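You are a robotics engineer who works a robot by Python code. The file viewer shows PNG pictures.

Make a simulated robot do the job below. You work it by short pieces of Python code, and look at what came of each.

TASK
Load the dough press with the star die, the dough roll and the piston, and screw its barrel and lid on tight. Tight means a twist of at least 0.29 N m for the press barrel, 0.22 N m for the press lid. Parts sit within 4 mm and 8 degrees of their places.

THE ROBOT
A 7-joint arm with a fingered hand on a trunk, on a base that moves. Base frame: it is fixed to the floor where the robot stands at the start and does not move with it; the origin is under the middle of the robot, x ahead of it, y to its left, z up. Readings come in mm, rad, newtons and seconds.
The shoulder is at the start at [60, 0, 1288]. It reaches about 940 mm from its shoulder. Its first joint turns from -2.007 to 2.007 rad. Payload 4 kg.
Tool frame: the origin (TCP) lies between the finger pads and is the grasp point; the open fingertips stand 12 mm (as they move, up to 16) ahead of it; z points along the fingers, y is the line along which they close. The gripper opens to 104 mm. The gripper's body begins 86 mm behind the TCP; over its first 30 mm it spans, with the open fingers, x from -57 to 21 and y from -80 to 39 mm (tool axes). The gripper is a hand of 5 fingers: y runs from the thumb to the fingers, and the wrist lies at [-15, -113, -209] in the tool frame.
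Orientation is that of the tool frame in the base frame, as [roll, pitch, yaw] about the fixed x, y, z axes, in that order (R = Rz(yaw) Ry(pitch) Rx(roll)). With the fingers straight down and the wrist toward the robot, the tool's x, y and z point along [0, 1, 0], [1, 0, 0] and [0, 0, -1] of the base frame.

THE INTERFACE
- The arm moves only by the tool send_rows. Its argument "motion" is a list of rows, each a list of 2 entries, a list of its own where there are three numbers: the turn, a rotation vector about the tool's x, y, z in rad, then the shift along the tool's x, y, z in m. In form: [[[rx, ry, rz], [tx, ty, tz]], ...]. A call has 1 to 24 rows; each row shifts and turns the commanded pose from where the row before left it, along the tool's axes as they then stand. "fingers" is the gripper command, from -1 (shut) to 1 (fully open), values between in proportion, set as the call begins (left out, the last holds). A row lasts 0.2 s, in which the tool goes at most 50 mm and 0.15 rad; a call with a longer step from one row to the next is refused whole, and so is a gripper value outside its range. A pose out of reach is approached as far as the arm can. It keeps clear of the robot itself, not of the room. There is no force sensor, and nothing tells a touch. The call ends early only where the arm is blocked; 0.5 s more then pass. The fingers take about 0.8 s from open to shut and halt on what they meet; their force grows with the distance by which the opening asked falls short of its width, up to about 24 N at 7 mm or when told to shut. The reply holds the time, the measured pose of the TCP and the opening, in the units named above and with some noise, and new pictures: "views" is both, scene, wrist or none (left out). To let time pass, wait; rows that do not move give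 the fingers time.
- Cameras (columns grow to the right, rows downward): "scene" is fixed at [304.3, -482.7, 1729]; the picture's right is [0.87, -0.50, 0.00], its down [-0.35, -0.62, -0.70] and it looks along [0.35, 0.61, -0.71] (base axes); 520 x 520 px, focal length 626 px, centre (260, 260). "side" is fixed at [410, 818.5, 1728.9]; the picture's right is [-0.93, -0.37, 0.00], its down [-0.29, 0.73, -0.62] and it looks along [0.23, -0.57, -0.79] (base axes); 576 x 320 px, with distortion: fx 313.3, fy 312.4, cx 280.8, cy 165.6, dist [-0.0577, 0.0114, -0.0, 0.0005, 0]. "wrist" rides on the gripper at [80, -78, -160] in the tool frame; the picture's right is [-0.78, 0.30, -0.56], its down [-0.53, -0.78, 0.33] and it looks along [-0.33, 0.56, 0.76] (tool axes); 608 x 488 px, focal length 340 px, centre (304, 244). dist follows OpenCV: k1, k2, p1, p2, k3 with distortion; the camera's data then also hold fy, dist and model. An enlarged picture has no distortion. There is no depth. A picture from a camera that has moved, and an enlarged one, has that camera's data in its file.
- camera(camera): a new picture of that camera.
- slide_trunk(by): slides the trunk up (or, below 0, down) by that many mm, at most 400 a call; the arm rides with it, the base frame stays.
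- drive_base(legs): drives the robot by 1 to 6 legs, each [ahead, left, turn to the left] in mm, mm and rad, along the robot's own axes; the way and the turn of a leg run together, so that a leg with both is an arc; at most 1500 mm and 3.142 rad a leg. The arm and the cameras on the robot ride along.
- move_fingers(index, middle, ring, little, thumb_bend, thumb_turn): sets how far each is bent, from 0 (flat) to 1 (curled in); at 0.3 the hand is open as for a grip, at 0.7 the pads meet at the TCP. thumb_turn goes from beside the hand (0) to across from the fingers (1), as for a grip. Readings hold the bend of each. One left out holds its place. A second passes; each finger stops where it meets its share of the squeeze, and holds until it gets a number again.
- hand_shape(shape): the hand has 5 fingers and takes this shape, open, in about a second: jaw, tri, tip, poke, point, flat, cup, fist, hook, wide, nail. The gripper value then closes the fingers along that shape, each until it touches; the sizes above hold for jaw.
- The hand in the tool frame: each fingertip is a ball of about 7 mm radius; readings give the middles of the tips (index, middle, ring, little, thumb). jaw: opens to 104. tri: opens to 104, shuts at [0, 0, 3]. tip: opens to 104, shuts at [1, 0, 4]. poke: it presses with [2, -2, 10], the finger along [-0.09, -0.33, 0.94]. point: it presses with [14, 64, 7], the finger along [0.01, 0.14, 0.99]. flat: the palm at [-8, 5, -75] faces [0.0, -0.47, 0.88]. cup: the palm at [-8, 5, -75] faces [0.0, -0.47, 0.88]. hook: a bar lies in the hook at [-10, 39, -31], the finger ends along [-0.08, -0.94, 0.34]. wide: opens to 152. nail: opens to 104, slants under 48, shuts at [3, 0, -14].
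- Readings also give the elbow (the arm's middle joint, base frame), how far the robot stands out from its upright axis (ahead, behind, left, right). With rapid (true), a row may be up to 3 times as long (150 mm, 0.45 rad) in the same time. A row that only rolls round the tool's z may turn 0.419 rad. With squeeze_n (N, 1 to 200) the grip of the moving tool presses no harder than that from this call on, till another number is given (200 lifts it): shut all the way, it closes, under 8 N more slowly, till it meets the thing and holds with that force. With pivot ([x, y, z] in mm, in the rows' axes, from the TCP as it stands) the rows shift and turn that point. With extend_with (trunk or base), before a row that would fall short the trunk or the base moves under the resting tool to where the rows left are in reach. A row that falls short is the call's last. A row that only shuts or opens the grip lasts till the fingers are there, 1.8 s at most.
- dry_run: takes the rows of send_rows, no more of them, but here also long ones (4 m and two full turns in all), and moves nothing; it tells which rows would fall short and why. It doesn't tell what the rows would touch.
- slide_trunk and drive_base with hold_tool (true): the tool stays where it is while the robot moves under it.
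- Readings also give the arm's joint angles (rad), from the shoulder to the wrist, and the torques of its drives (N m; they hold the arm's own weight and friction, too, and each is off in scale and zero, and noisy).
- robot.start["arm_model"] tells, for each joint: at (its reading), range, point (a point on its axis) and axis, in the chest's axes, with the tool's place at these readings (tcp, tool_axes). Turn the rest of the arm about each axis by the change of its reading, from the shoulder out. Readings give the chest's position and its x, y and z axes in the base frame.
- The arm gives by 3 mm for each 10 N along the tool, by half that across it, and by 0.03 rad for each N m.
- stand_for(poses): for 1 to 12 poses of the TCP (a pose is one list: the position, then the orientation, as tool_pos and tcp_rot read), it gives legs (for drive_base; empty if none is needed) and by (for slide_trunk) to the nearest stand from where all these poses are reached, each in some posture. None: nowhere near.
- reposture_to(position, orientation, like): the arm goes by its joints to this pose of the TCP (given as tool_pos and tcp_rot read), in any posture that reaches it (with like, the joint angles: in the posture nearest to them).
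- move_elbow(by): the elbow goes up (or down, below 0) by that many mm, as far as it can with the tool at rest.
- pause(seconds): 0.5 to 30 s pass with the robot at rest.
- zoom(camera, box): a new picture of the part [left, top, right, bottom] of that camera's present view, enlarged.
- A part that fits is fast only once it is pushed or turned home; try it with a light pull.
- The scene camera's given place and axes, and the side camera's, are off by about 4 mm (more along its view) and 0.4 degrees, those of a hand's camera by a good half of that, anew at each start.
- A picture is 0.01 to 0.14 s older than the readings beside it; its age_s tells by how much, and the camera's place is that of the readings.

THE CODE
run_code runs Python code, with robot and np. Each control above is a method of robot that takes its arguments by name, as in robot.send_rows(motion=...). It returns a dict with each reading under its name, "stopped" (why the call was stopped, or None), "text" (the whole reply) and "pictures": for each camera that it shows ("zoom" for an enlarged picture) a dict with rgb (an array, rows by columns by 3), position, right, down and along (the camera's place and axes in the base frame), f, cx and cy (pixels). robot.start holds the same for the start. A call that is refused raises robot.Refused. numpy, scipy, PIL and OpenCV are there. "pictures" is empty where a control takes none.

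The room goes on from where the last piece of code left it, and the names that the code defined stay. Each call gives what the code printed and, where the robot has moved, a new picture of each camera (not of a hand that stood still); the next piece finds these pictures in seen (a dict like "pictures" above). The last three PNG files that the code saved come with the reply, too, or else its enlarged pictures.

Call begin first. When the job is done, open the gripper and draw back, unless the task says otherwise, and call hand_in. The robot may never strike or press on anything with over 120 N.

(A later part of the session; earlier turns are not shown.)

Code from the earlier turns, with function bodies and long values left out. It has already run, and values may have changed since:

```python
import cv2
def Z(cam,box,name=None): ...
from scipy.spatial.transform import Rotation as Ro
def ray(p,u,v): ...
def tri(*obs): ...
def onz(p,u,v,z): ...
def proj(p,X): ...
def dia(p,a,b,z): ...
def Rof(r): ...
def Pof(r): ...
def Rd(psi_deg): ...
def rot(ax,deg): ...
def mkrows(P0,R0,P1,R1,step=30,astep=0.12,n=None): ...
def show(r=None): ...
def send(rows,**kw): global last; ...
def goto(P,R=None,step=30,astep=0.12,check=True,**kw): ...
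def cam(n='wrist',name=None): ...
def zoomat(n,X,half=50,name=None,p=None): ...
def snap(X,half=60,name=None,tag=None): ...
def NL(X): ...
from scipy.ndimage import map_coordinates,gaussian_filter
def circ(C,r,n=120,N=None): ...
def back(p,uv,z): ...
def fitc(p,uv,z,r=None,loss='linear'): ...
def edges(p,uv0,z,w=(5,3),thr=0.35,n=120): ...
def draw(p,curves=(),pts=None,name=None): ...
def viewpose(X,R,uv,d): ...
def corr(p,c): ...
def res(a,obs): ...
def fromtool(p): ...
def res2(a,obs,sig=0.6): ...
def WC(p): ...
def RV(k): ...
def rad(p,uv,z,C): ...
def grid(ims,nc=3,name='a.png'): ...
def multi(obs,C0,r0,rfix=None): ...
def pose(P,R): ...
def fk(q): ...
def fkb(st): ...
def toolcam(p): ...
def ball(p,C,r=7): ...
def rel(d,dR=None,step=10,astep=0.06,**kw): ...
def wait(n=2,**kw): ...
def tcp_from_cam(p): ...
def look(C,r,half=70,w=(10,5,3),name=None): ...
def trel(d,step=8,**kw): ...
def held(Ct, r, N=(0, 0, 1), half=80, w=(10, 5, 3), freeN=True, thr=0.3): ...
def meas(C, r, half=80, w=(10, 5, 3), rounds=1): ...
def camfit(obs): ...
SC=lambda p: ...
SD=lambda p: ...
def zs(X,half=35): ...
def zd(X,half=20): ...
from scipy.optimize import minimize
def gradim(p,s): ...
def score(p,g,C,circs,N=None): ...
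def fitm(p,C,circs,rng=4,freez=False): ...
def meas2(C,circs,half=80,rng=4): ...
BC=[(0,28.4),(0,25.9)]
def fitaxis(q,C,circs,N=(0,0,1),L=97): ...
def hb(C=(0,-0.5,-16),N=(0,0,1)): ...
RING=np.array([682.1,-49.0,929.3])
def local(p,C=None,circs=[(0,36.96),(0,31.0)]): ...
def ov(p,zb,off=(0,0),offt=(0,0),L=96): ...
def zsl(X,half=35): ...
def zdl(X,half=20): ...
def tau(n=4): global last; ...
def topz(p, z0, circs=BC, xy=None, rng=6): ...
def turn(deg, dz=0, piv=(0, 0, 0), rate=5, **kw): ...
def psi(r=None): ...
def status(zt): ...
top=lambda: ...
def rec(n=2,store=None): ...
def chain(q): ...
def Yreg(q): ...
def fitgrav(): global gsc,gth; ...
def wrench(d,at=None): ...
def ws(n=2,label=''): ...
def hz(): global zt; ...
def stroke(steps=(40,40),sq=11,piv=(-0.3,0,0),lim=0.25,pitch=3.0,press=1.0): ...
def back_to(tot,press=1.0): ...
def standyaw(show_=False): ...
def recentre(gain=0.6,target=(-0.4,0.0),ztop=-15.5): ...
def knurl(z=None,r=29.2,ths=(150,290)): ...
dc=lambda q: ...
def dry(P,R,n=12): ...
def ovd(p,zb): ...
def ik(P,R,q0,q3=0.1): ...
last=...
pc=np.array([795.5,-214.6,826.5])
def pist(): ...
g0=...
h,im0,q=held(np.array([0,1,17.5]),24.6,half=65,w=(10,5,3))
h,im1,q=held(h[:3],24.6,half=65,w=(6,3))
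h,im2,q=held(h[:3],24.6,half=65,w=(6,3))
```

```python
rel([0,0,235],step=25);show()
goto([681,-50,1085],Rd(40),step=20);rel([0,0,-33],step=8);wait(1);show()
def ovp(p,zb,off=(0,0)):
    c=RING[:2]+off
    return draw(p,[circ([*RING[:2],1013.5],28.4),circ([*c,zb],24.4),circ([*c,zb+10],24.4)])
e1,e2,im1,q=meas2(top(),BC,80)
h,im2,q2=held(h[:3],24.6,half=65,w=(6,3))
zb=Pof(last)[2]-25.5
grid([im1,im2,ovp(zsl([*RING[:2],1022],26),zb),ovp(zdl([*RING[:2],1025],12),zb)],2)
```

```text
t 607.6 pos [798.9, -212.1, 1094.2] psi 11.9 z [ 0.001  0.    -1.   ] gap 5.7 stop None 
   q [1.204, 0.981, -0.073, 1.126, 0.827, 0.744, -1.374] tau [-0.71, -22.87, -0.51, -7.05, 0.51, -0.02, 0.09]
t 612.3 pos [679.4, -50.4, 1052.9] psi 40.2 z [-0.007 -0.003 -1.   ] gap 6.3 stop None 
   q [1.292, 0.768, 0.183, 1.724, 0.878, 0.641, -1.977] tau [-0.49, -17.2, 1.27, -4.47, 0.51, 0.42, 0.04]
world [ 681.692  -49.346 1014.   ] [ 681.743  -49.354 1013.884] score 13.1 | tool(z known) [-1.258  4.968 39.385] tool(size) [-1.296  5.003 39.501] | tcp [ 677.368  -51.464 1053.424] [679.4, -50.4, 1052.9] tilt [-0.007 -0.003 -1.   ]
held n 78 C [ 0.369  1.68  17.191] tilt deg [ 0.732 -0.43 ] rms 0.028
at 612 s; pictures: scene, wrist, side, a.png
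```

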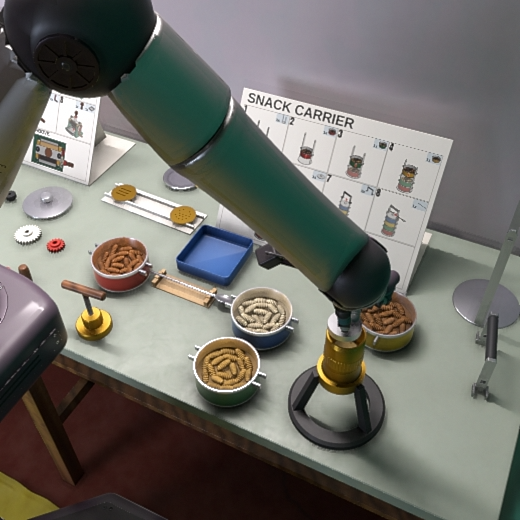

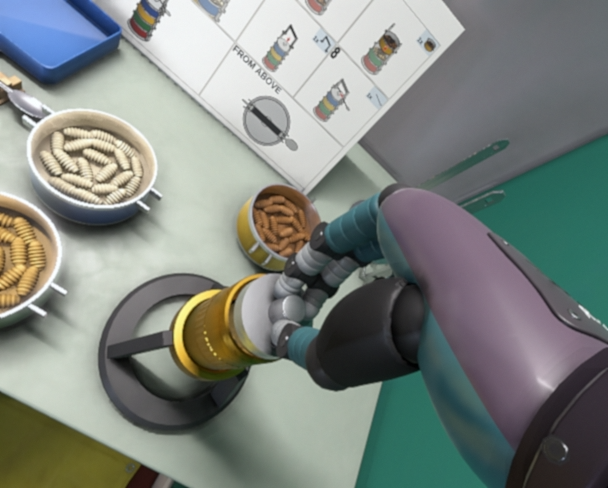

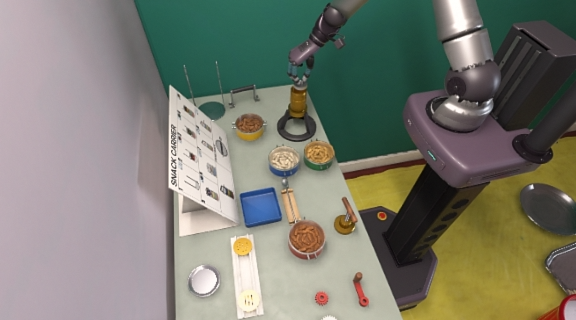

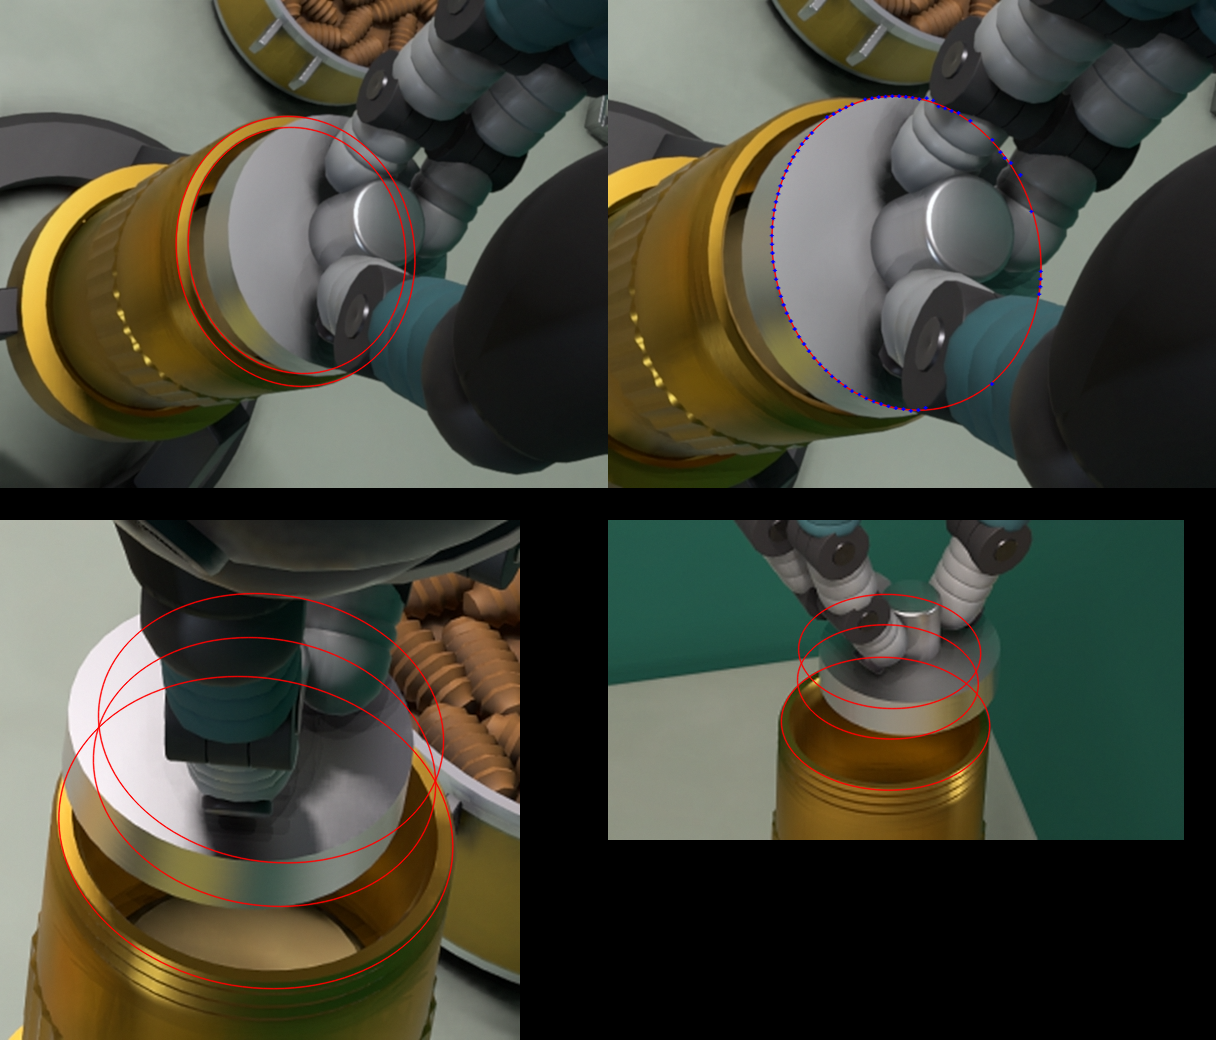

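```python
rel([5.0,0.8,-10.5],step=4);wait(2)
def fit2(ps,C,circs,rng=3):
    gs=[gradim(p,1.0) for p in ps];C=np.array(C,float)
    f=lambda c:sum(score(p,g,c,circs) for p,g in zip(ps,gs))
    best=max((f(C+[dx,dy,dz]),dx,dy,dz) for dx in np.arange(-rng,rng+.1,0.75) for dy in np.arange(-rng,rng+.1,0.75) for dz in np.arange(-rng,rng+.1,0.75));x=C+best[1:]
    s=minimize(lambda c:-f(c),x,method='Nelder-Mead',options=dict(initial_simplex=np.vstack([x,x+np.eye(3)*0.3]),xatol=.01));return s.x
zb=Pof(last)[2]-25.5
a=zsl([*RING[:2],1018],26);b=zdl([*RING[:2],1020],12)
Cb=fit2([a,b],[*RING[:2],1013.5],BC,1.5);Cp=fit2([a,b],[*RING[:2],zb],[(0,24.4),(10,24.4)]);print(Cb,Cp,Cp-Cb)
e1,e2,im1,q=meas2(top(),BC,70)
grid([ovp(a,Cp[2],Cp[:2]-RING[:2]),ovp(b,Cp[2],Cp[:2]-RING[:2]),im1],3)
```

```text
[ 682.186  -48.534 1014.082] [ 681.25   -47.436 1019.58 ] [-0.936  1.097  5.497]
world [ 682.307  -49.36  1014.   ] [ 681.856  -49.287 1015.135] score 13.4 | tool(z known) [ 0.964  0.352 28.037] tool(size) [ 1.312  0.046 26.905] | tcp [ 682.834  -50.25  1042.037] [682.3, -50.0, 1042.1] tilt [-0.006 -0.003 -1.   ]
at 614 s; pictures: scene, wrist, side, a.png
```

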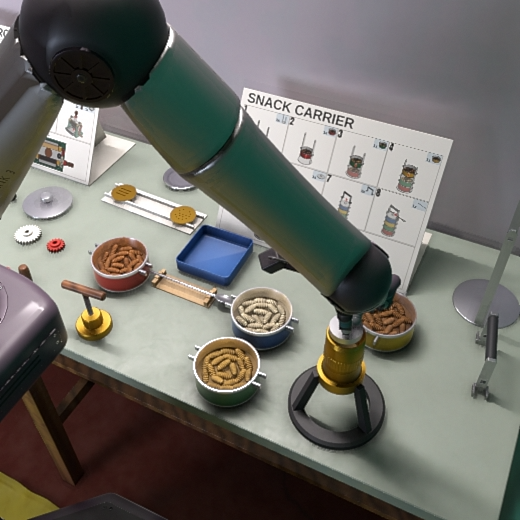

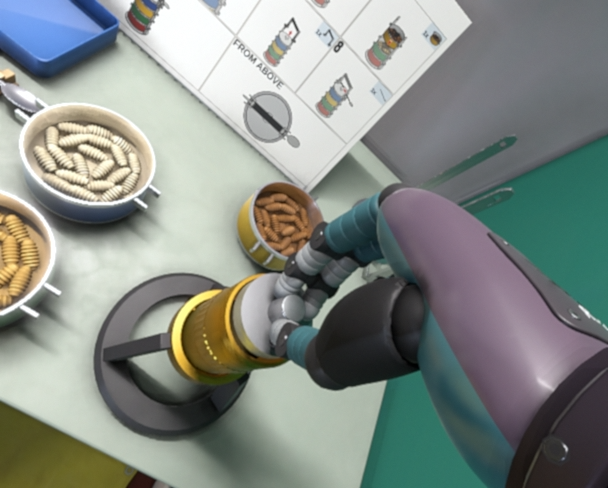

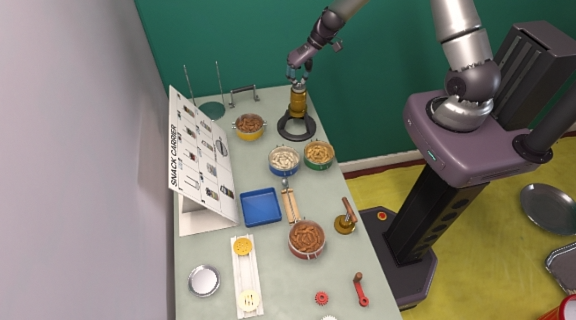

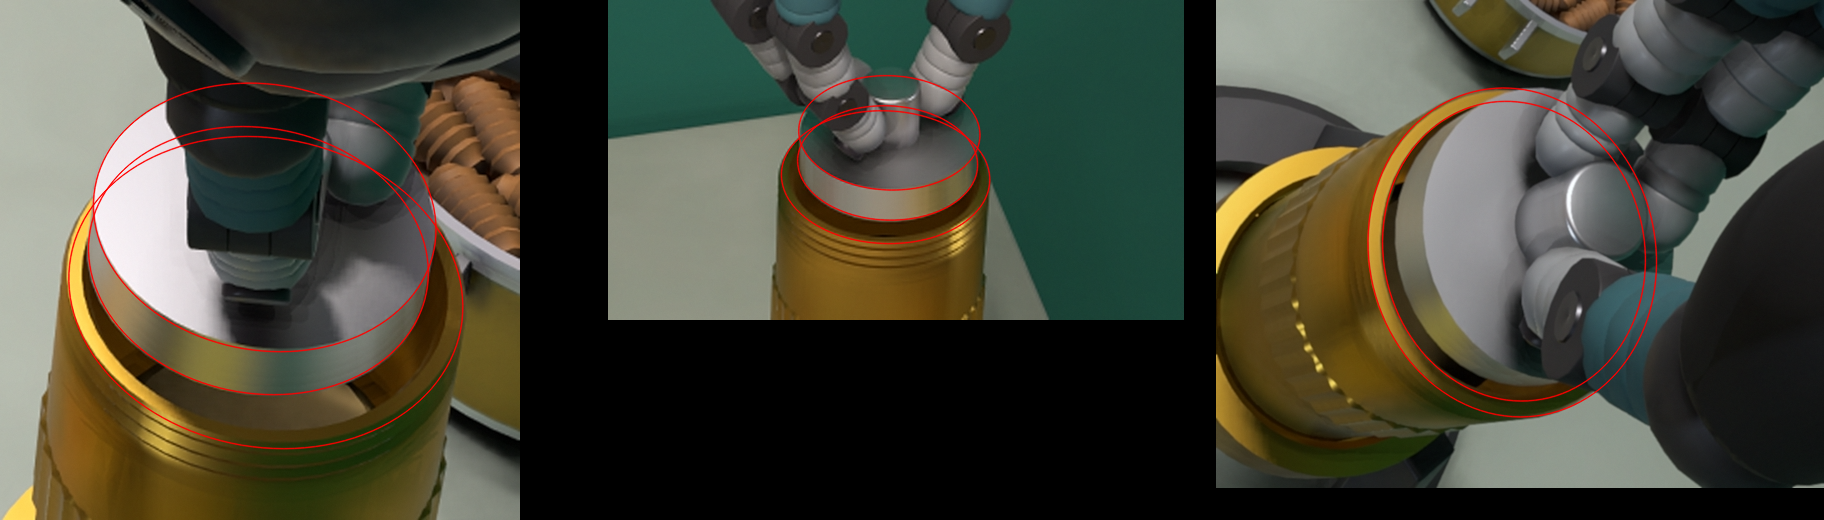

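```python
rel([0.9,-1.1,-3.5]);wait(2)
a=zsl([*RING[:2],1018],26);b=zdl([*RING[:2],1020],12)
Cp=fit2([a,b],[*RING[:2],1016],[(0,24.3),(10,24.3)],2.25);print(Cp-Cb);w=ws(2)
ims=[ovp(a,Cp[2],Cp[:2]-RING[:2])]
d=np.clip(Cb-Cp,-1,1);rel([d[0]*0.8,d[1]*0.8,0])
for i in range(5):
    rel([0,0,-3]);w=ws(2);print(last['tool_pos'])
    if w[2]<-2.5: break
grid(ims+[zsl([*RING[:2],1018],26),zdl([*RING[:2],1020],12)],3)
```

```text
[-0.091 -0.166  2.435]
 psi 40.2 F [-0.2  0.3  0.6] M [-0.07  0.   -0.03] gap 7.1
 psi 40.2 F [-0.1  0.1  0.7] M [-0.04 -0.01 -0.01] gap 7.1
[682.9, -48.5, 1035.4]
 psi 40.2 F [ 0.  -0.2  0.2] M [0.04 0.04 0.02] gap 7.1
[683.4, -50.9, 1034.9]
 psi 40.2 F [ 0.2 -0.   0.5] M [0.01 0.06 0.01] gap 7.5
[684.3, -50.7, 1030.1]
 psi 40.2 F [-0.1 -0.2  0.9] M [0.01 0.07 0.02] gap 7.5
[683.9, -50.2, 1026.7]
 psi 40.2 F [-0.   0.1  0.7] M [-0.02  0.04 -0.01] gap 6.1
[684.5, -49.9, 1024.5]
at 625 s; pictures: scene, wrist, side, a.png
```

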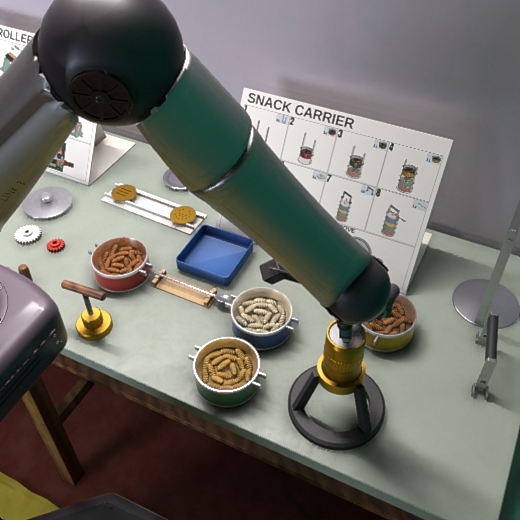

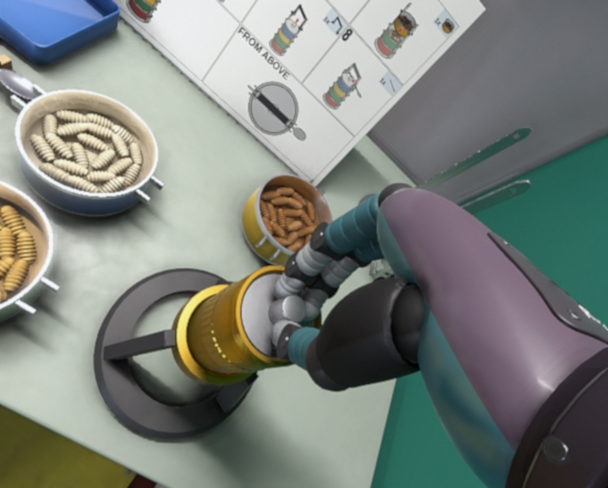

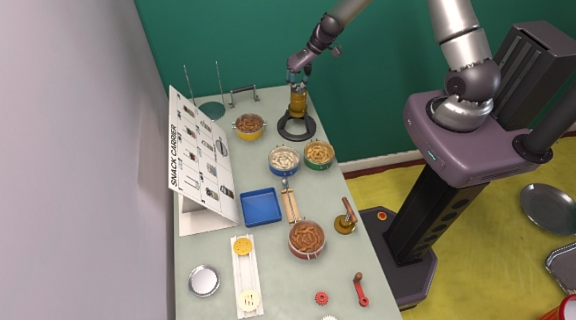

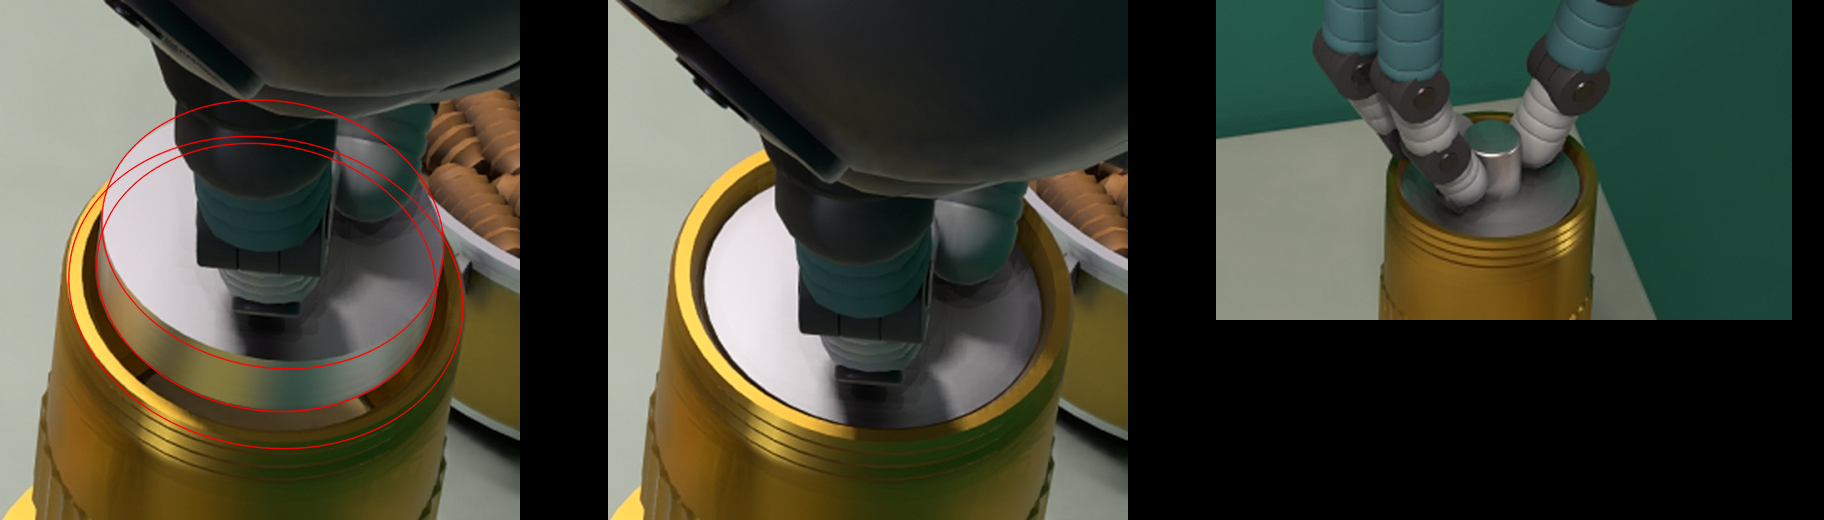

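```python
for i in range(2):
    rel([0,0,-3]);w=ws(2)
    if w[2]<-2: break
wait(4,fingers=-0.68);print(last['finger_gap'],last['fingertips']);w=ws(2)
im0=zsl([*RING[:2],1018],26)
rel([0,0,50],step=10)
P=viewpose([*RING[:2],1000],Rd(30),(130,350),230);print(P);goto(P,Rd(30));wait(1);show()
p=cam();z=WC(zoomat('wrist',[*RING[:2],1000],70,None,WC(p)))
zl=local(z,top(),BC)
g=gradim(zl,0.8)
best=max((score(zl,g,[RING[0]+dx,RING[1]+dy,zz],[(0,24.1),(16.2,7.85)]),zz,dx,dy) for zz in np.arange(982,1000,0.5) for dx in np.arange(-1.5,1.6,.5) for dy in np.arange(-1.5,1.6,.5));print(best)
c=np.array([RING[0]+best[2],RING[1]+best[3],best[1]])
grid([im0,z,draw(zl,[circ(top(),28.4),circ(c,24.1),circ(c+[0,0,16.2],7.85)]),zsl([*RING[:2],1005],26),zdl([*RING[:2],1010],12)],3)
```

```text
psi 40.2 F [-0.1 -0.2  0.9] M [-0.    0.02 -0.  ] gap 6.0
 psi 40.2 F [ 0.3 -0.1  0.5] M [0.03 0.06 0.03] gap 6.0
16.5 [[9.9, 15.9, 4.0], [-9.6, 13.5, 3.8], [-24.7, -3.8, -65.2], [-37.7, -5.3, -69.4], [-0.4, -16.4, 2.6]]
 psi 39.9 F [ 4.5  2.2 -2.6] M [0.05 0.17 0.07] gap 15.2
[ 751.454  -78.6   1066.939]
t 635.0 pos [751.7, -78.2, 1068.8] psi 30.0 z [ 0.004 -0.001 -1.   ] gap 16.7 stop None 
   q [1.201, 0.84, 0.122, 1.508, 0.859, 0.627, -1.719] tau [-0.2, -19.27, 1.02, -5.33, 0.47, 0.16, 0.01]
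local shift [ 0.129 -1.624  0.   ]
(np.float64(17.170513526045198), np.float64(989.0), np.float64(0.5), np.float64(0.0))
at 635 s; pictures: scene, wrist, side, a.png
```

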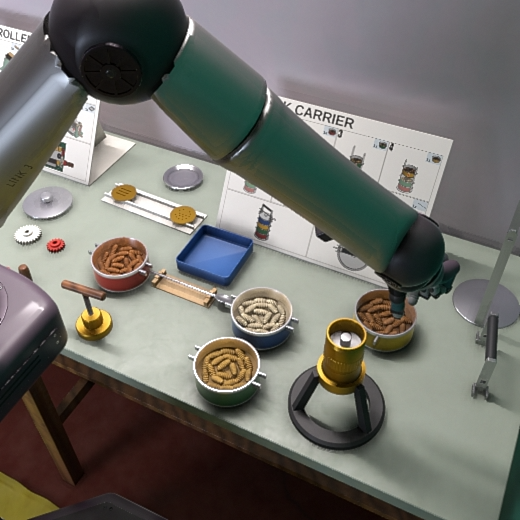

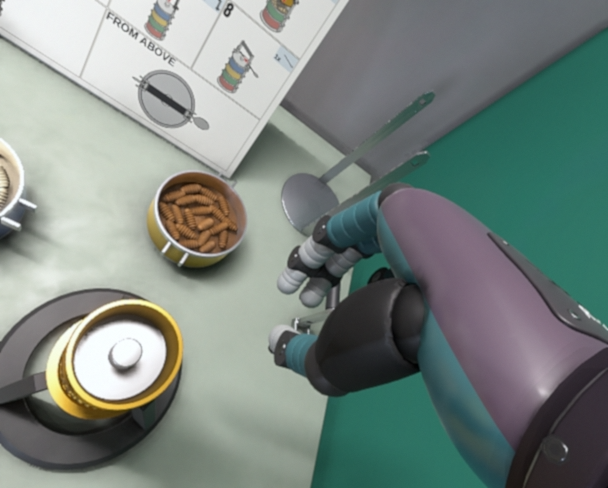

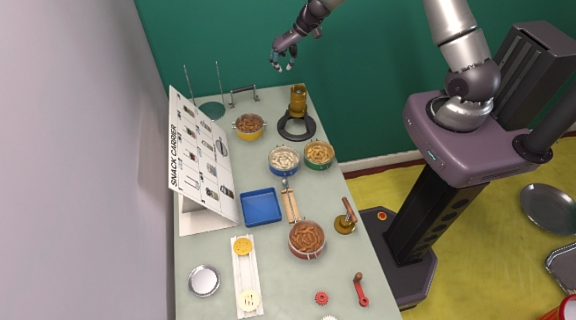

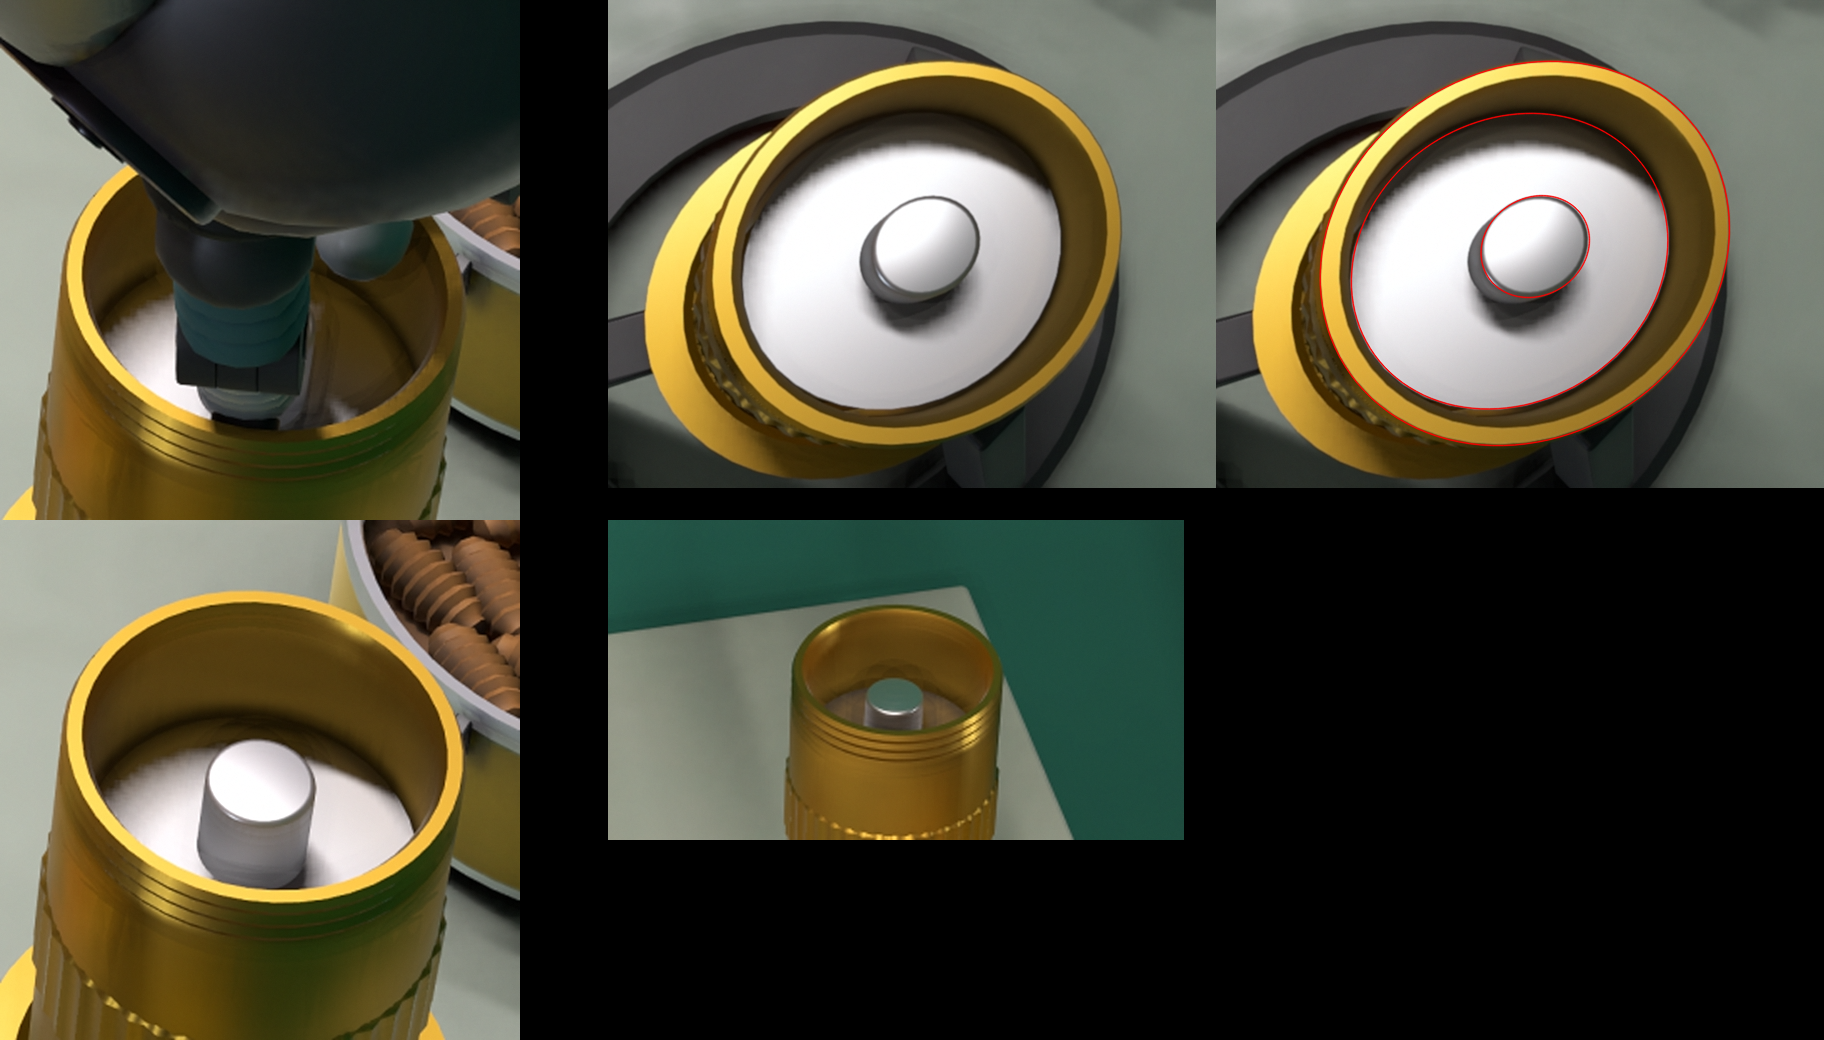

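```python
goto([660,100,1150],Rd(40),fingers=0.3);show()
last=robot.drive_base(legs=[[-150,-70,0]]);show();print(last['robot x, y, heading'])
lid0=np.array([395,312,860.])
P=viewpose(lid0,Rd(60),(230,230),330);print(P,NL(P),dry(P,Rd(60)))
P2_=viewpose(lid0,Rd(60),(130,340),290);print(P2_,NL(P2_),dry(P2_,Rd(60)))
grid([zs(lid0,40),zd(lid0,22)],2)
```

```text
t 637.8 pos [660.6, 100.2, 1148.6] psi 39.8 z [ 0.004  0.001 -1.   ] gap 68.3 stop None 
   q [1.044, 0.408, 0.244, 1.977, 0.902, 0.525, -1.669] tau [0.11, -12.23, 0.7, -5.6, 0.43, 0.18, 0.0]
t 639.6 pos [575.4, -46.8, 1149.2] psi 39.8 z [ 0.004  0.001 -1.   ] gap 68.3 stop None 
   q [1.045, 0.41, 0.244, 1.976, 0.902, 0.525, -1.669] tau [-0.38, -12.72, 0.83, -5.33, 0.41, 0.15, 0.02]
[74.0, -76.5, 0.606]
[379.365 215.575 980.034] [434.779 -36.853 980.034] every row is in reach
[461.323 309.45  985.528] [555.467  -5.81  985.528] every row is in reach
at 640 s; pictures: scene, wrist, side, a.png
```

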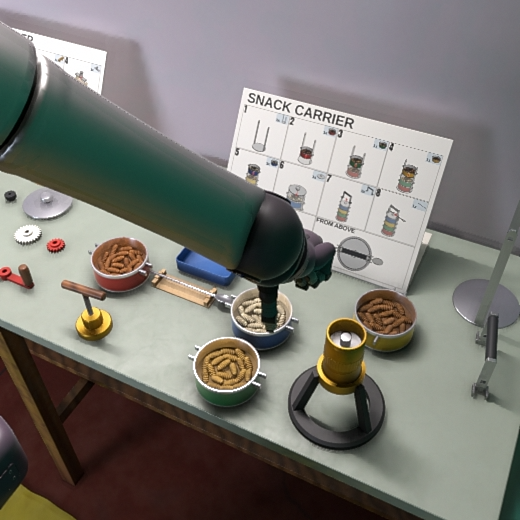

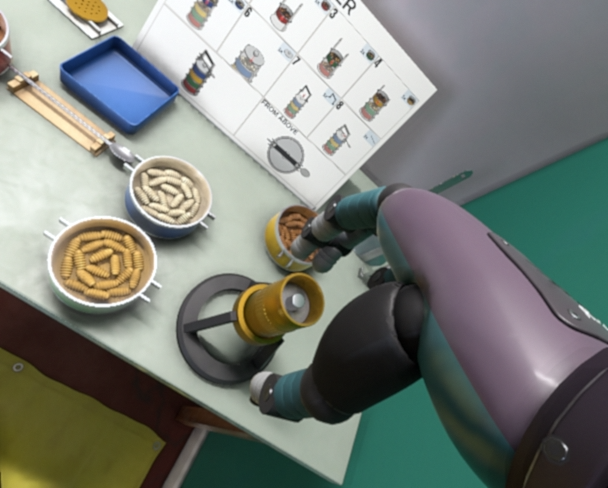

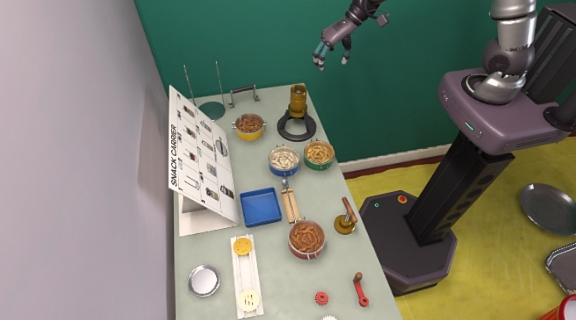

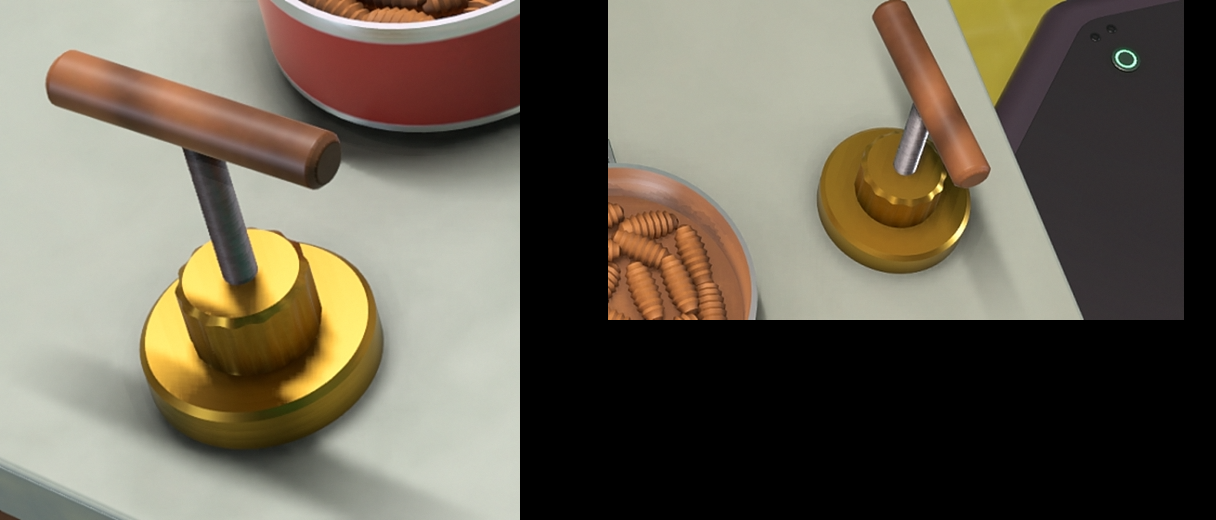

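```python
lv=[]
goto([500,200,1080],Rd(55));show()
goto(P2_,Rd(60));wait(1);show();lv.append(WC(snap(lid0,90,None,'lid')))
goto(P,Rd(60));wait(1);show();lv.append(WC(snap(lid0,70,None,'lid')))
R_=Rd(85)@rot([1,0,0],-20);P3=viewpose(lid0,R_,(250,150),330);print(P3,NL(P3),dry(P3,R_))
grid(lv,2)
```

```text
t 642.1 pos [498.5, 202.2, 1081.6] psi 54.8 z [ 0.003 -0.    -1.   ] gap 68.3 stop None 
   q [0.794, 0.648, 0.723, 2.094, 1.131, -0.045, -1.791] tau [-0.08, -12.74, 3.05, -3.56, -0.1, 0.13, 0.08]
t 643.9 pos [460.3, 307.4, 983.3] psi 60.4 z [ 0.     0.001 -1.   ] gap 68.3 stop None 
   q [0.642, 1.147, 0.901, 1.955, 0.857, -0.45, -1.721] tau [0.06, -15.45, 5.77, -1.12, -0.42, 0.12, 0.01]
t 645.8 pos [378.7, 215.0, 981.4] psi 59.9 z [-0.002 -0.001 -1.   ] gap 68.3 stop None 
   q [0.908, 1.208, 0.962, 2.327, 0.543, -0.663, -1.564] tau [-0.44, -13.72, 4.77, 1.05, -0.43, 0.12, 0.02]
[441.17  139.377 882.356] [ 442.636 -134.65   882.356] every row is in reach
at 646 s; pictures: scene, wrist, side, a.png
```

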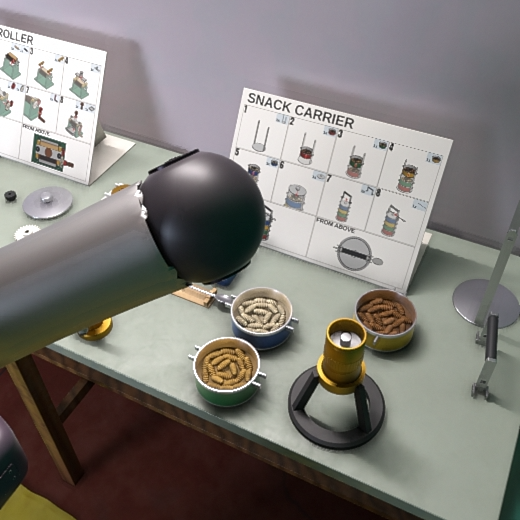

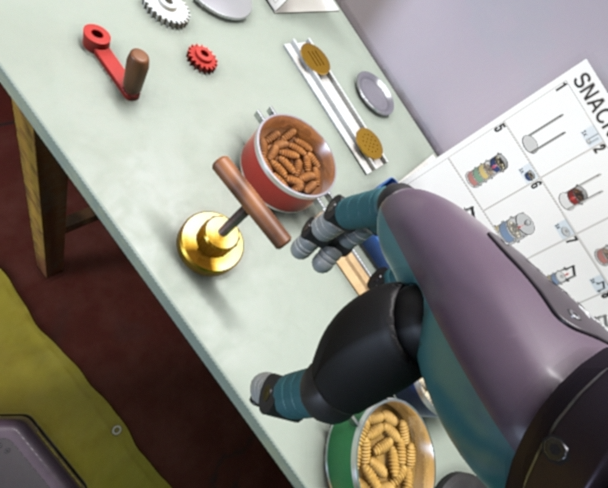

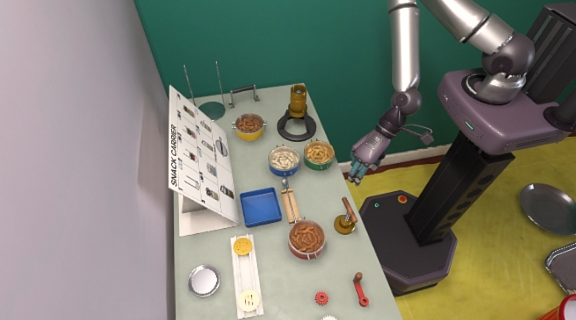

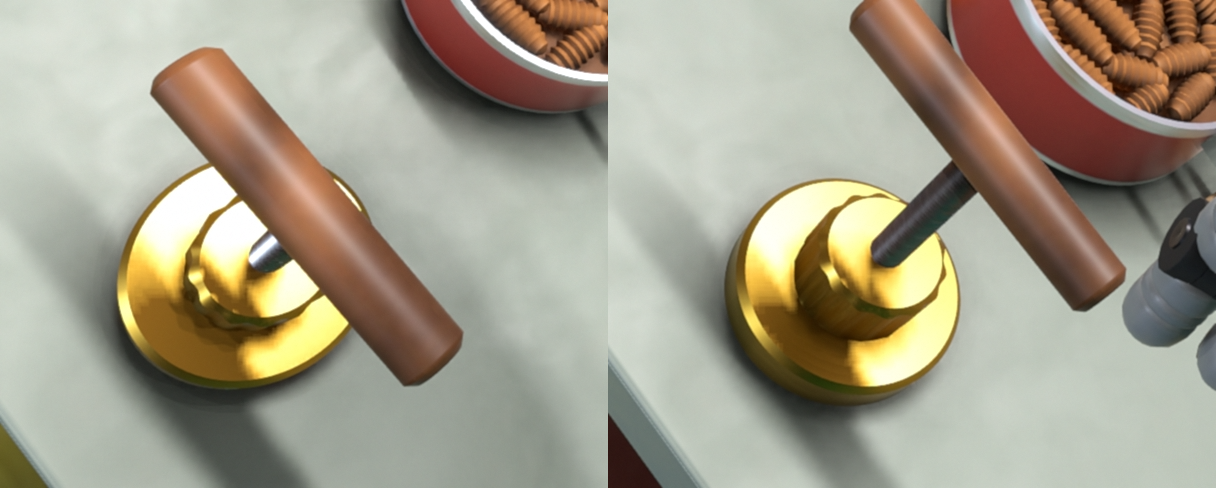

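```python
L0,L1=lv
lo=[(L0,edges(L0,[(127,290),(240,381),(170,190),(350,200),(300,366)],832,w=(4,2))[0]),(L1,edges(L1,[(129,280),(230,181),(350,290),(255,390)],832,w=(4,2))[0])]
LID=multi(lo,[395,312,832],32)
hA=tri((L0,182,67),(L1,268,2));hB=tri((L0,438,364),(L1,500,290));print(hA,hB,np.linalg.norm(hA[0]-hB[0]),(hA[0]+hB[0])/2,np.degrees(np.arctan2(*(hA[0]-hB[0])[1::-1])))
for q in lv:
    g=gradim(q,1.0)
    print('boss',max((score(q,g,[LID[0],LID[1],zz],[(0,rr)]),zz,rr) for zz in np.arange(848,870,0.5) for rr in np.arange(14,20,0.5)))
print('bottom',[ (zz,rad(L1,[(117,290),(245,405),(160,375)],zz,LID).round(1)) for zz in (816,818,820)])
print('handle width',dia(L0,(150,92),(222,50),920))
ims=[]
for q in lv+[zs(lid0,40)]:
    ims.append(draw(q,[circ(LID[:3],LID[3]),circ([*LID[:2],817],34),circ([*LID[:2],858],17),circ([*LID[:2],LID[2]],18),np.array([hA[0],hB[0]])]))
grid(ims,3)
```

```text
fit [391.77  312.643 828.399  32.189] [array([391.086, 312.754,  31.544]), array([392.393, 312.403,  32.8  ])]
(array([364.384, 343.11 , 923.91 ]), [0.5, 0.5]) (array([415.233, 278.545, 925.088]), [0.8, 0.8]) 82.19305847064734 [389.809 310.828 924.499] 128.22249960956353
boss (np.float64(6.580180868481953), np.float64(854.5), np.float64(17.0))
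boss (np.float64(8.463638346516802), np.float64(856.0), np.float64(16.5))
bottom [(816, array([31.8, 32.9, 31.9])), (818, array([32.4, 33.4, 32.8])), (820, array([32.9, 33.9, 33.7]))]
handle width 15.675641102026502
at 646 s; pictures: a.png
```

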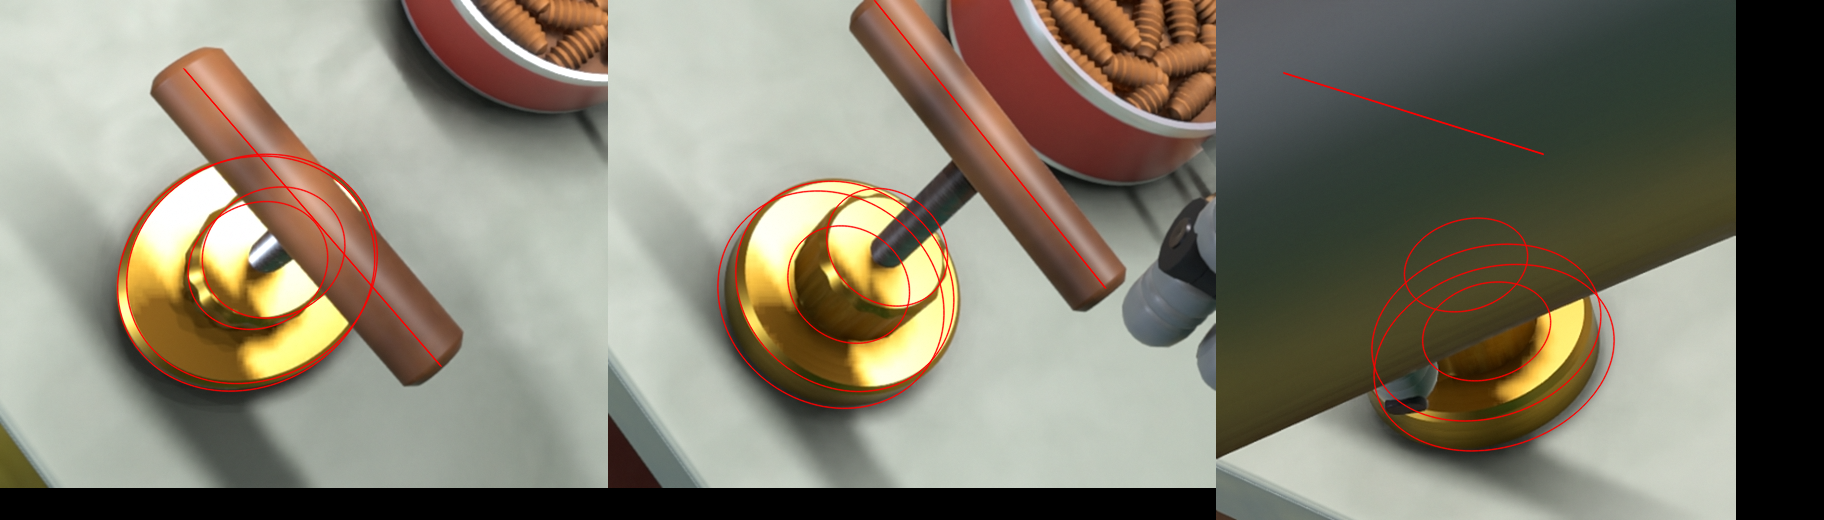

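```python
def sweep(dz,P,psis,q0,q3=0.1,sh=(0,0)):
    A=np.array(last['chest axes']).T;c=np.array(last['chest position']);q=np.array(q0)
    for a_ in psis:
        q,cost=ik(np.array(P)-[sh[0],sh[1],dz],Rd(a_),q,q3);pts=fk(q)[2]@A.T+c+[sh[0],sh[1],dz]
        print(a_,q.round(2),round(cost,1),NL(pts[3]).round(0))
for dz in (0,-200):
    print('trunk',dz);sweep(dz,[682,-49,1115],[150,120,90,60,30,0,-30,-60,-80],[1.0,0.9,0.1,1.2,0.2,1.5,-2.5])
print('pick');sweep(0,[392,312,926],[38],[0.3,0.6,0.1,2.1,1.0,0.3,-1.5]);sweep(-200,[392,312,926],[38],[0.3,0.6,0.1,2.1,1.0,0.3,-1.5])
```

```text
trunk 0
150 [ 0.72  1.2   0.1   0.63  0.2   1.89 -2.65] 0.0 [ 327. -319. 1414.]
120 [ 0.81  1.08  0.1   0.87  0.41  1.61 -2.29] 0.0 [ 294. -327. 1452.]
90 [ 0.87  0.93  0.1   1.16  0.58  1.25 -2.01] 0.0 [ 261. -319. 1496.]
60 [ 0.89  0.78  0.1   1.44  0.75  0.86 -1.75] 0.0 [ 235. -297. 1535.]
30 [ 0.84  0.66  0.1   1.66  0.86  0.45 -1.41] 0.0 [ 223. -267. 1562.]
0 [ 0.73  0.6   0.1   1.76 -0.16  0.13  0.09] 0.0 [ 228. -239. 1574.]
-30 [ 0.6   0.62  0.1   1.73 -1.09  0.46  1.52] 0.0 [ 248. -221. 1570.]
-60 [ 0.51  0.71  0.1   1.57 -0.94  0.87  1.86] 0.0 [ 279. -216. 1551.]
-80 [ 0.48  0.8   0.1   1.41 -0.82  1.12  2.04] 0.0 [ 302. -220. 1530.]
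trunk -200
150 [ 0.81  0.87  0.34  0.71  0.11  2.01 -2.5 ] 1132.5 [ 266. -300. 1310.]
120 [ 0.8   0.94  0.14  0.55  0.45  2.01 -2.06] 4.9 [ 276. -309. 1293.]
90 [ 0.86  0.73  0.1   0.9   0.57  1.63 -1.75] 0.0 [ 233. -284. 1345.]
60 [ 0.89  0.54  0.1   1.21  0.59  1.22 -1.4 ] 0.0 [ 194. -246. 1386.]
30 [ 0.84  0.39  0.1   1.43  0.47  0.85 -0.9 ] 0.0 [ 168. -206. 1410.]
0 [ 0.74  0.31  0.1   1.54 -0.01  0.65 -0.03] 0.0 [ 159. -178. 1419.]
-30 [ 0.6   0.33  0.1   1.5  -0.54  0.83  0.89] 0.0 [ 174. -172. 1416.]
-60 [ 0.51  0.45  0.1   1.34 -0.7   1.2   1.45] 0.0 [ 213. -180. 1400.]
-80 [ 0.47  0.56  0.1   1.17 -0.7   1.47  1.71] 0.0 [ 246. -191. 1381.]
pick
38 [-0.27  0.98  0.1   2.05  0.44 -0.56 -0.21] 0.0 [ 357.  -27. 1482.]
38 [-0.27  0.35  0.1   2.14  1.67 -0.22 -1.44] 0.0 [ 195.  -73. 1414.]
at 646 s; pictures: none, as the robot has not moved
```

```python
for dz in (-250,-320):
    print('trunk',dz)
    for P_ in ([392,312,926],[392,312,1000],[420,280,1150]):
        sweep(dz,P_,[38],[-0.27,0.2,0.1,2.1,-0.5,0.3,0.5],q3=0.0)
print('press');sweep(-140,[682,-49,1115],[120,90,0,-60],[0.8,1.0,0.1,0.7,0.4,1.8,-2.1])
print(last['chest position'],last['trunk travel left (down, up)'])
```

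```text
trunk -250
38 [-0.36  0.23 -0.    2.11 -0.79  0.26  1.02] 0.0 [ 152.  -79. 1377.]
38 [-0.36  0.08  0.    2.01 -0.43  0.46  0.64] 0.0 [ 105.  -97. 1385.]
38 [-0.24 -0.07  0.    1.72 -0.14  0.87  0.24] 0.0 [  54. -114. 1385.]
trunk -320
38 [-0.36  0.09  0.    2.02 -0.44  0.45  0.65] 0.0 [ 107.  -96. 1314.]
38 [-0.36 -0.01  0.    1.89 -0.3   0.66  0.49] 0.0 [  77. -108. 1316.]
38 [-0.24 -0.07  0.    1.51 -0.13  1.06  0.21] 0.0 [  56. -113. 1315.]
press
120 [ 0.8   0.95  0.1   0.7   0.45  1.88 -2.15] 0.0 [ 279. -309. 1349.]
90 [ 0.87  0.76  0.1   1.02  0.57  1.5  -1.83] 0.0 [ 237. -290. 1399.]
0 [ 0.73  0.37  0.1   1.64 -0.02  0.49 -0.03] 0.0 [ 173. -191. 1472.]
-60 [ 0.51  0.5   0.1   1.44 -0.75  1.09  1.56] 0.0 [ 227. -188. 1452.]
[77.0, -78.3, 1287.7] [-866.0, 124.0]
at 646 s; pictures: none, as the robot has not moved
```

```python
goto([430,280,1090],Rd(45));show()
last=robot.slide_trunk(by=-280,hold_tool=True);show();print(last['chest position'])
Pq=np.array([410,300,1080.]);q,c=ik(Pq,Rd(38.2),[-0.3,0.05,0,1.9,-0.3,0.6,0.5],0.0);print(q,c)
last=robot.reposture_to(position=list(map(float,Pq)),orientation=list(map(float,Ro.from_matrix(Rd(38.2)).as_euler('xyz'))),like=list(map(float,q)));show()
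```

```text
t 647.6 pos [430.8, 279.3, 1087.5] psi 45.0 z [-0.005 -0.003 -1.   ] gap 68.3 stop None 
   q [0.764, 0.862, 1.148, 2.152, 1.204, -0.653, -1.623] tau [-0.42, -12.8, 4.87, -3.02, -0.56, 0.04, 0.1]
t 652.3 pos [430.3, 278.4, 1088.5] psi 45.0 z [-0.005 -0.003 -1.   ] gap 68.3 stop None 
   q [1.182, 0.628, 1.904, 1.777, 2.157, -1.079, -2.438] tau [-0.78, -8.5, 4.12, -6.61, -0.44, 0.63, -0.03]
[77.7, -79.3, 1008.3]
[-0.3   -0.031  0.     1.794 -0.213  0.759  0.353] 1.2050329834172682e-26
t 658.2 pos [408.7, 299.2, 1079.9] psi 38.2 z [-0.004 -0.002 -1.   ] gap 68.4 stop None 
   q [-0.239, -0.031, 0.058, 1.798, -0.206, 0.757, 0.346] tau [-0.28, -7.54, 0.08, -8.19, -0.27, -0.72, 0.11]
at 658 s; pictures: scene, wrist, side
```

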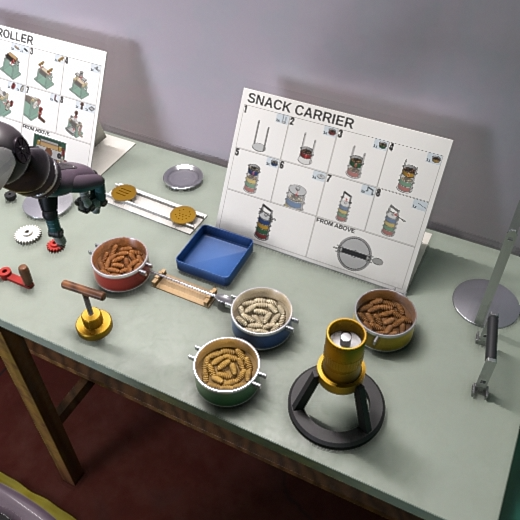

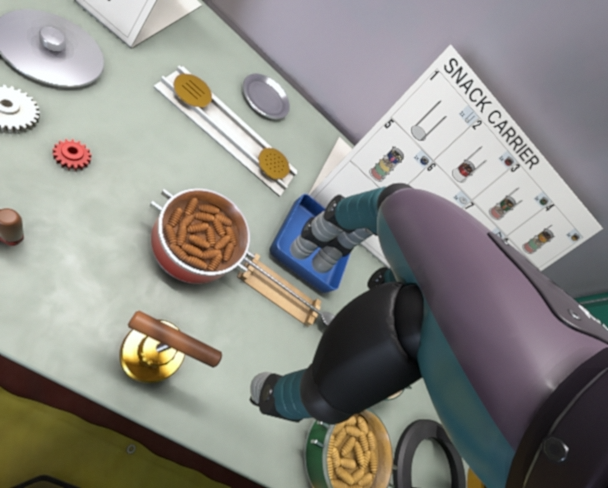

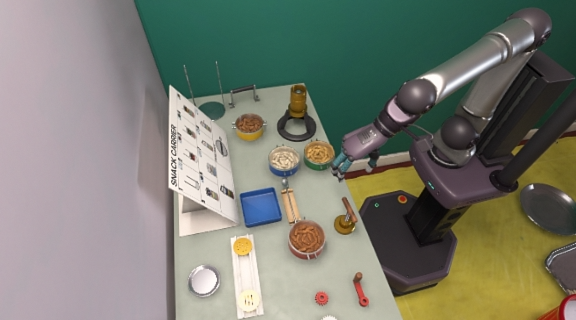

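```python
def cylsil(p,C,phi,r=8,hl=38,tilt=0,n=40):
    u=np.array([np.cos(np.radians(phi)),np.sin(np.radians(phi)),tilt]);u/=np.linalg.norm(u);v=p['position']-C;v=v-u*(v@u);d=np.linalg.norm(v);v/=d;w=np.cross(u,v)
    c=r/d;s_=np.sqrt(1-c*c);t=np.linspace(-hl,hl,n)[:,None]
    return [C+t*u+r*(c*v+sg*s_*w) for sg in (1,-1)]
def lscore(p,g,curves):
    t=0
    for c in curves:
        uv=proj(p,c)-0.5;t+=map_coordinates(g,[uv[:,1],uv[:,0]],order=1,mode='constant').mean()
    return t
def fithandle(ps,C,phi,zr=4,pr=5,r=8):
    gs=[gradim(p,1.2) for p in ps];C=np.array(C,float)
    f=lambda a:sum(lscore(p,g,cylsil(p,C+[0,0,a[0]],phi+a[1],r)) for p,g in zip(ps,gs))
    best=max((f([z_,p_]),z_,p_) for z_ in np.arange(-zr,zr+.1,0.5) for p_ in np.arange(-pr,pr+.1,1.0))
    s=minimize(lambda a:-f(a),best[1:],method='Nelder-Mead',options=dict(initial_simplex=np.array(best[1:])+np.array([[0,0],[.3,0],[0,.5]])));return C[2]+s.x[0],phi+s.x[1],-s.fun
def drawl(p,curves):
    im=p['rgb'].copy()
    for c in curves: cv2.polylines(im,[np.round((proj(p,c)-0.5)*16).astype(np.int32)],False,(255,0,0),1,cv2.LINE_AA,4)
    return im
goto([391.7,312.5,968],Rd(38.2),step=20,fingers=-0.1);wait(1);show()
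p=cam();z=zoomat('wrist',[391.7,312.5,885],100,None,WC(p));q=WC(z);P,R=tcp_from_cam(z)
LC=[(0,31.5),(-2,33.3),(25,16.5)]
C1,C2,s_=fitm(q,[391.7,312.5,830.5],LC,4);print(C1,C2,R.T@(C1-P))
hz_,ph,s_=fithandle([q],[C1[0],C1[1],921],128);print(hz_,ph,s_)
a=zs(lid0+[0,0,15],42);b=zd(lid0+[0,0,15],24);ims=[]
for pp in (q,a,b):
    ims.append(drawl(pp,cylsil(pp,np.array([C1[0],C1[1],hz_]),ph,hl=40)+[circ(C1+[0,0,dz],r) for dz,r in LC]))
grid(ims,3)
```

```text
t 660.8 pos [392.5, 313.6, 968.6] psi 38.3 z [-0.002  0.002 -1.   ] gap 47.5 stop None 
   q [-0.286, 0.093, 0.08, 2.016, -0.45, 0.449, 0.658] tau [0.02, -8.8, -0.21, -7.32, -0.13, -0.76, 0.0]
[392.005 311.413 830.5  ] [392.905 311.098 827.017] [ -1.716  -1.61  137.109]
917.0563129176321 128.53029766810877 17.919672115983136
at 661 s; pictures: scene, wrist, side, a.png
```

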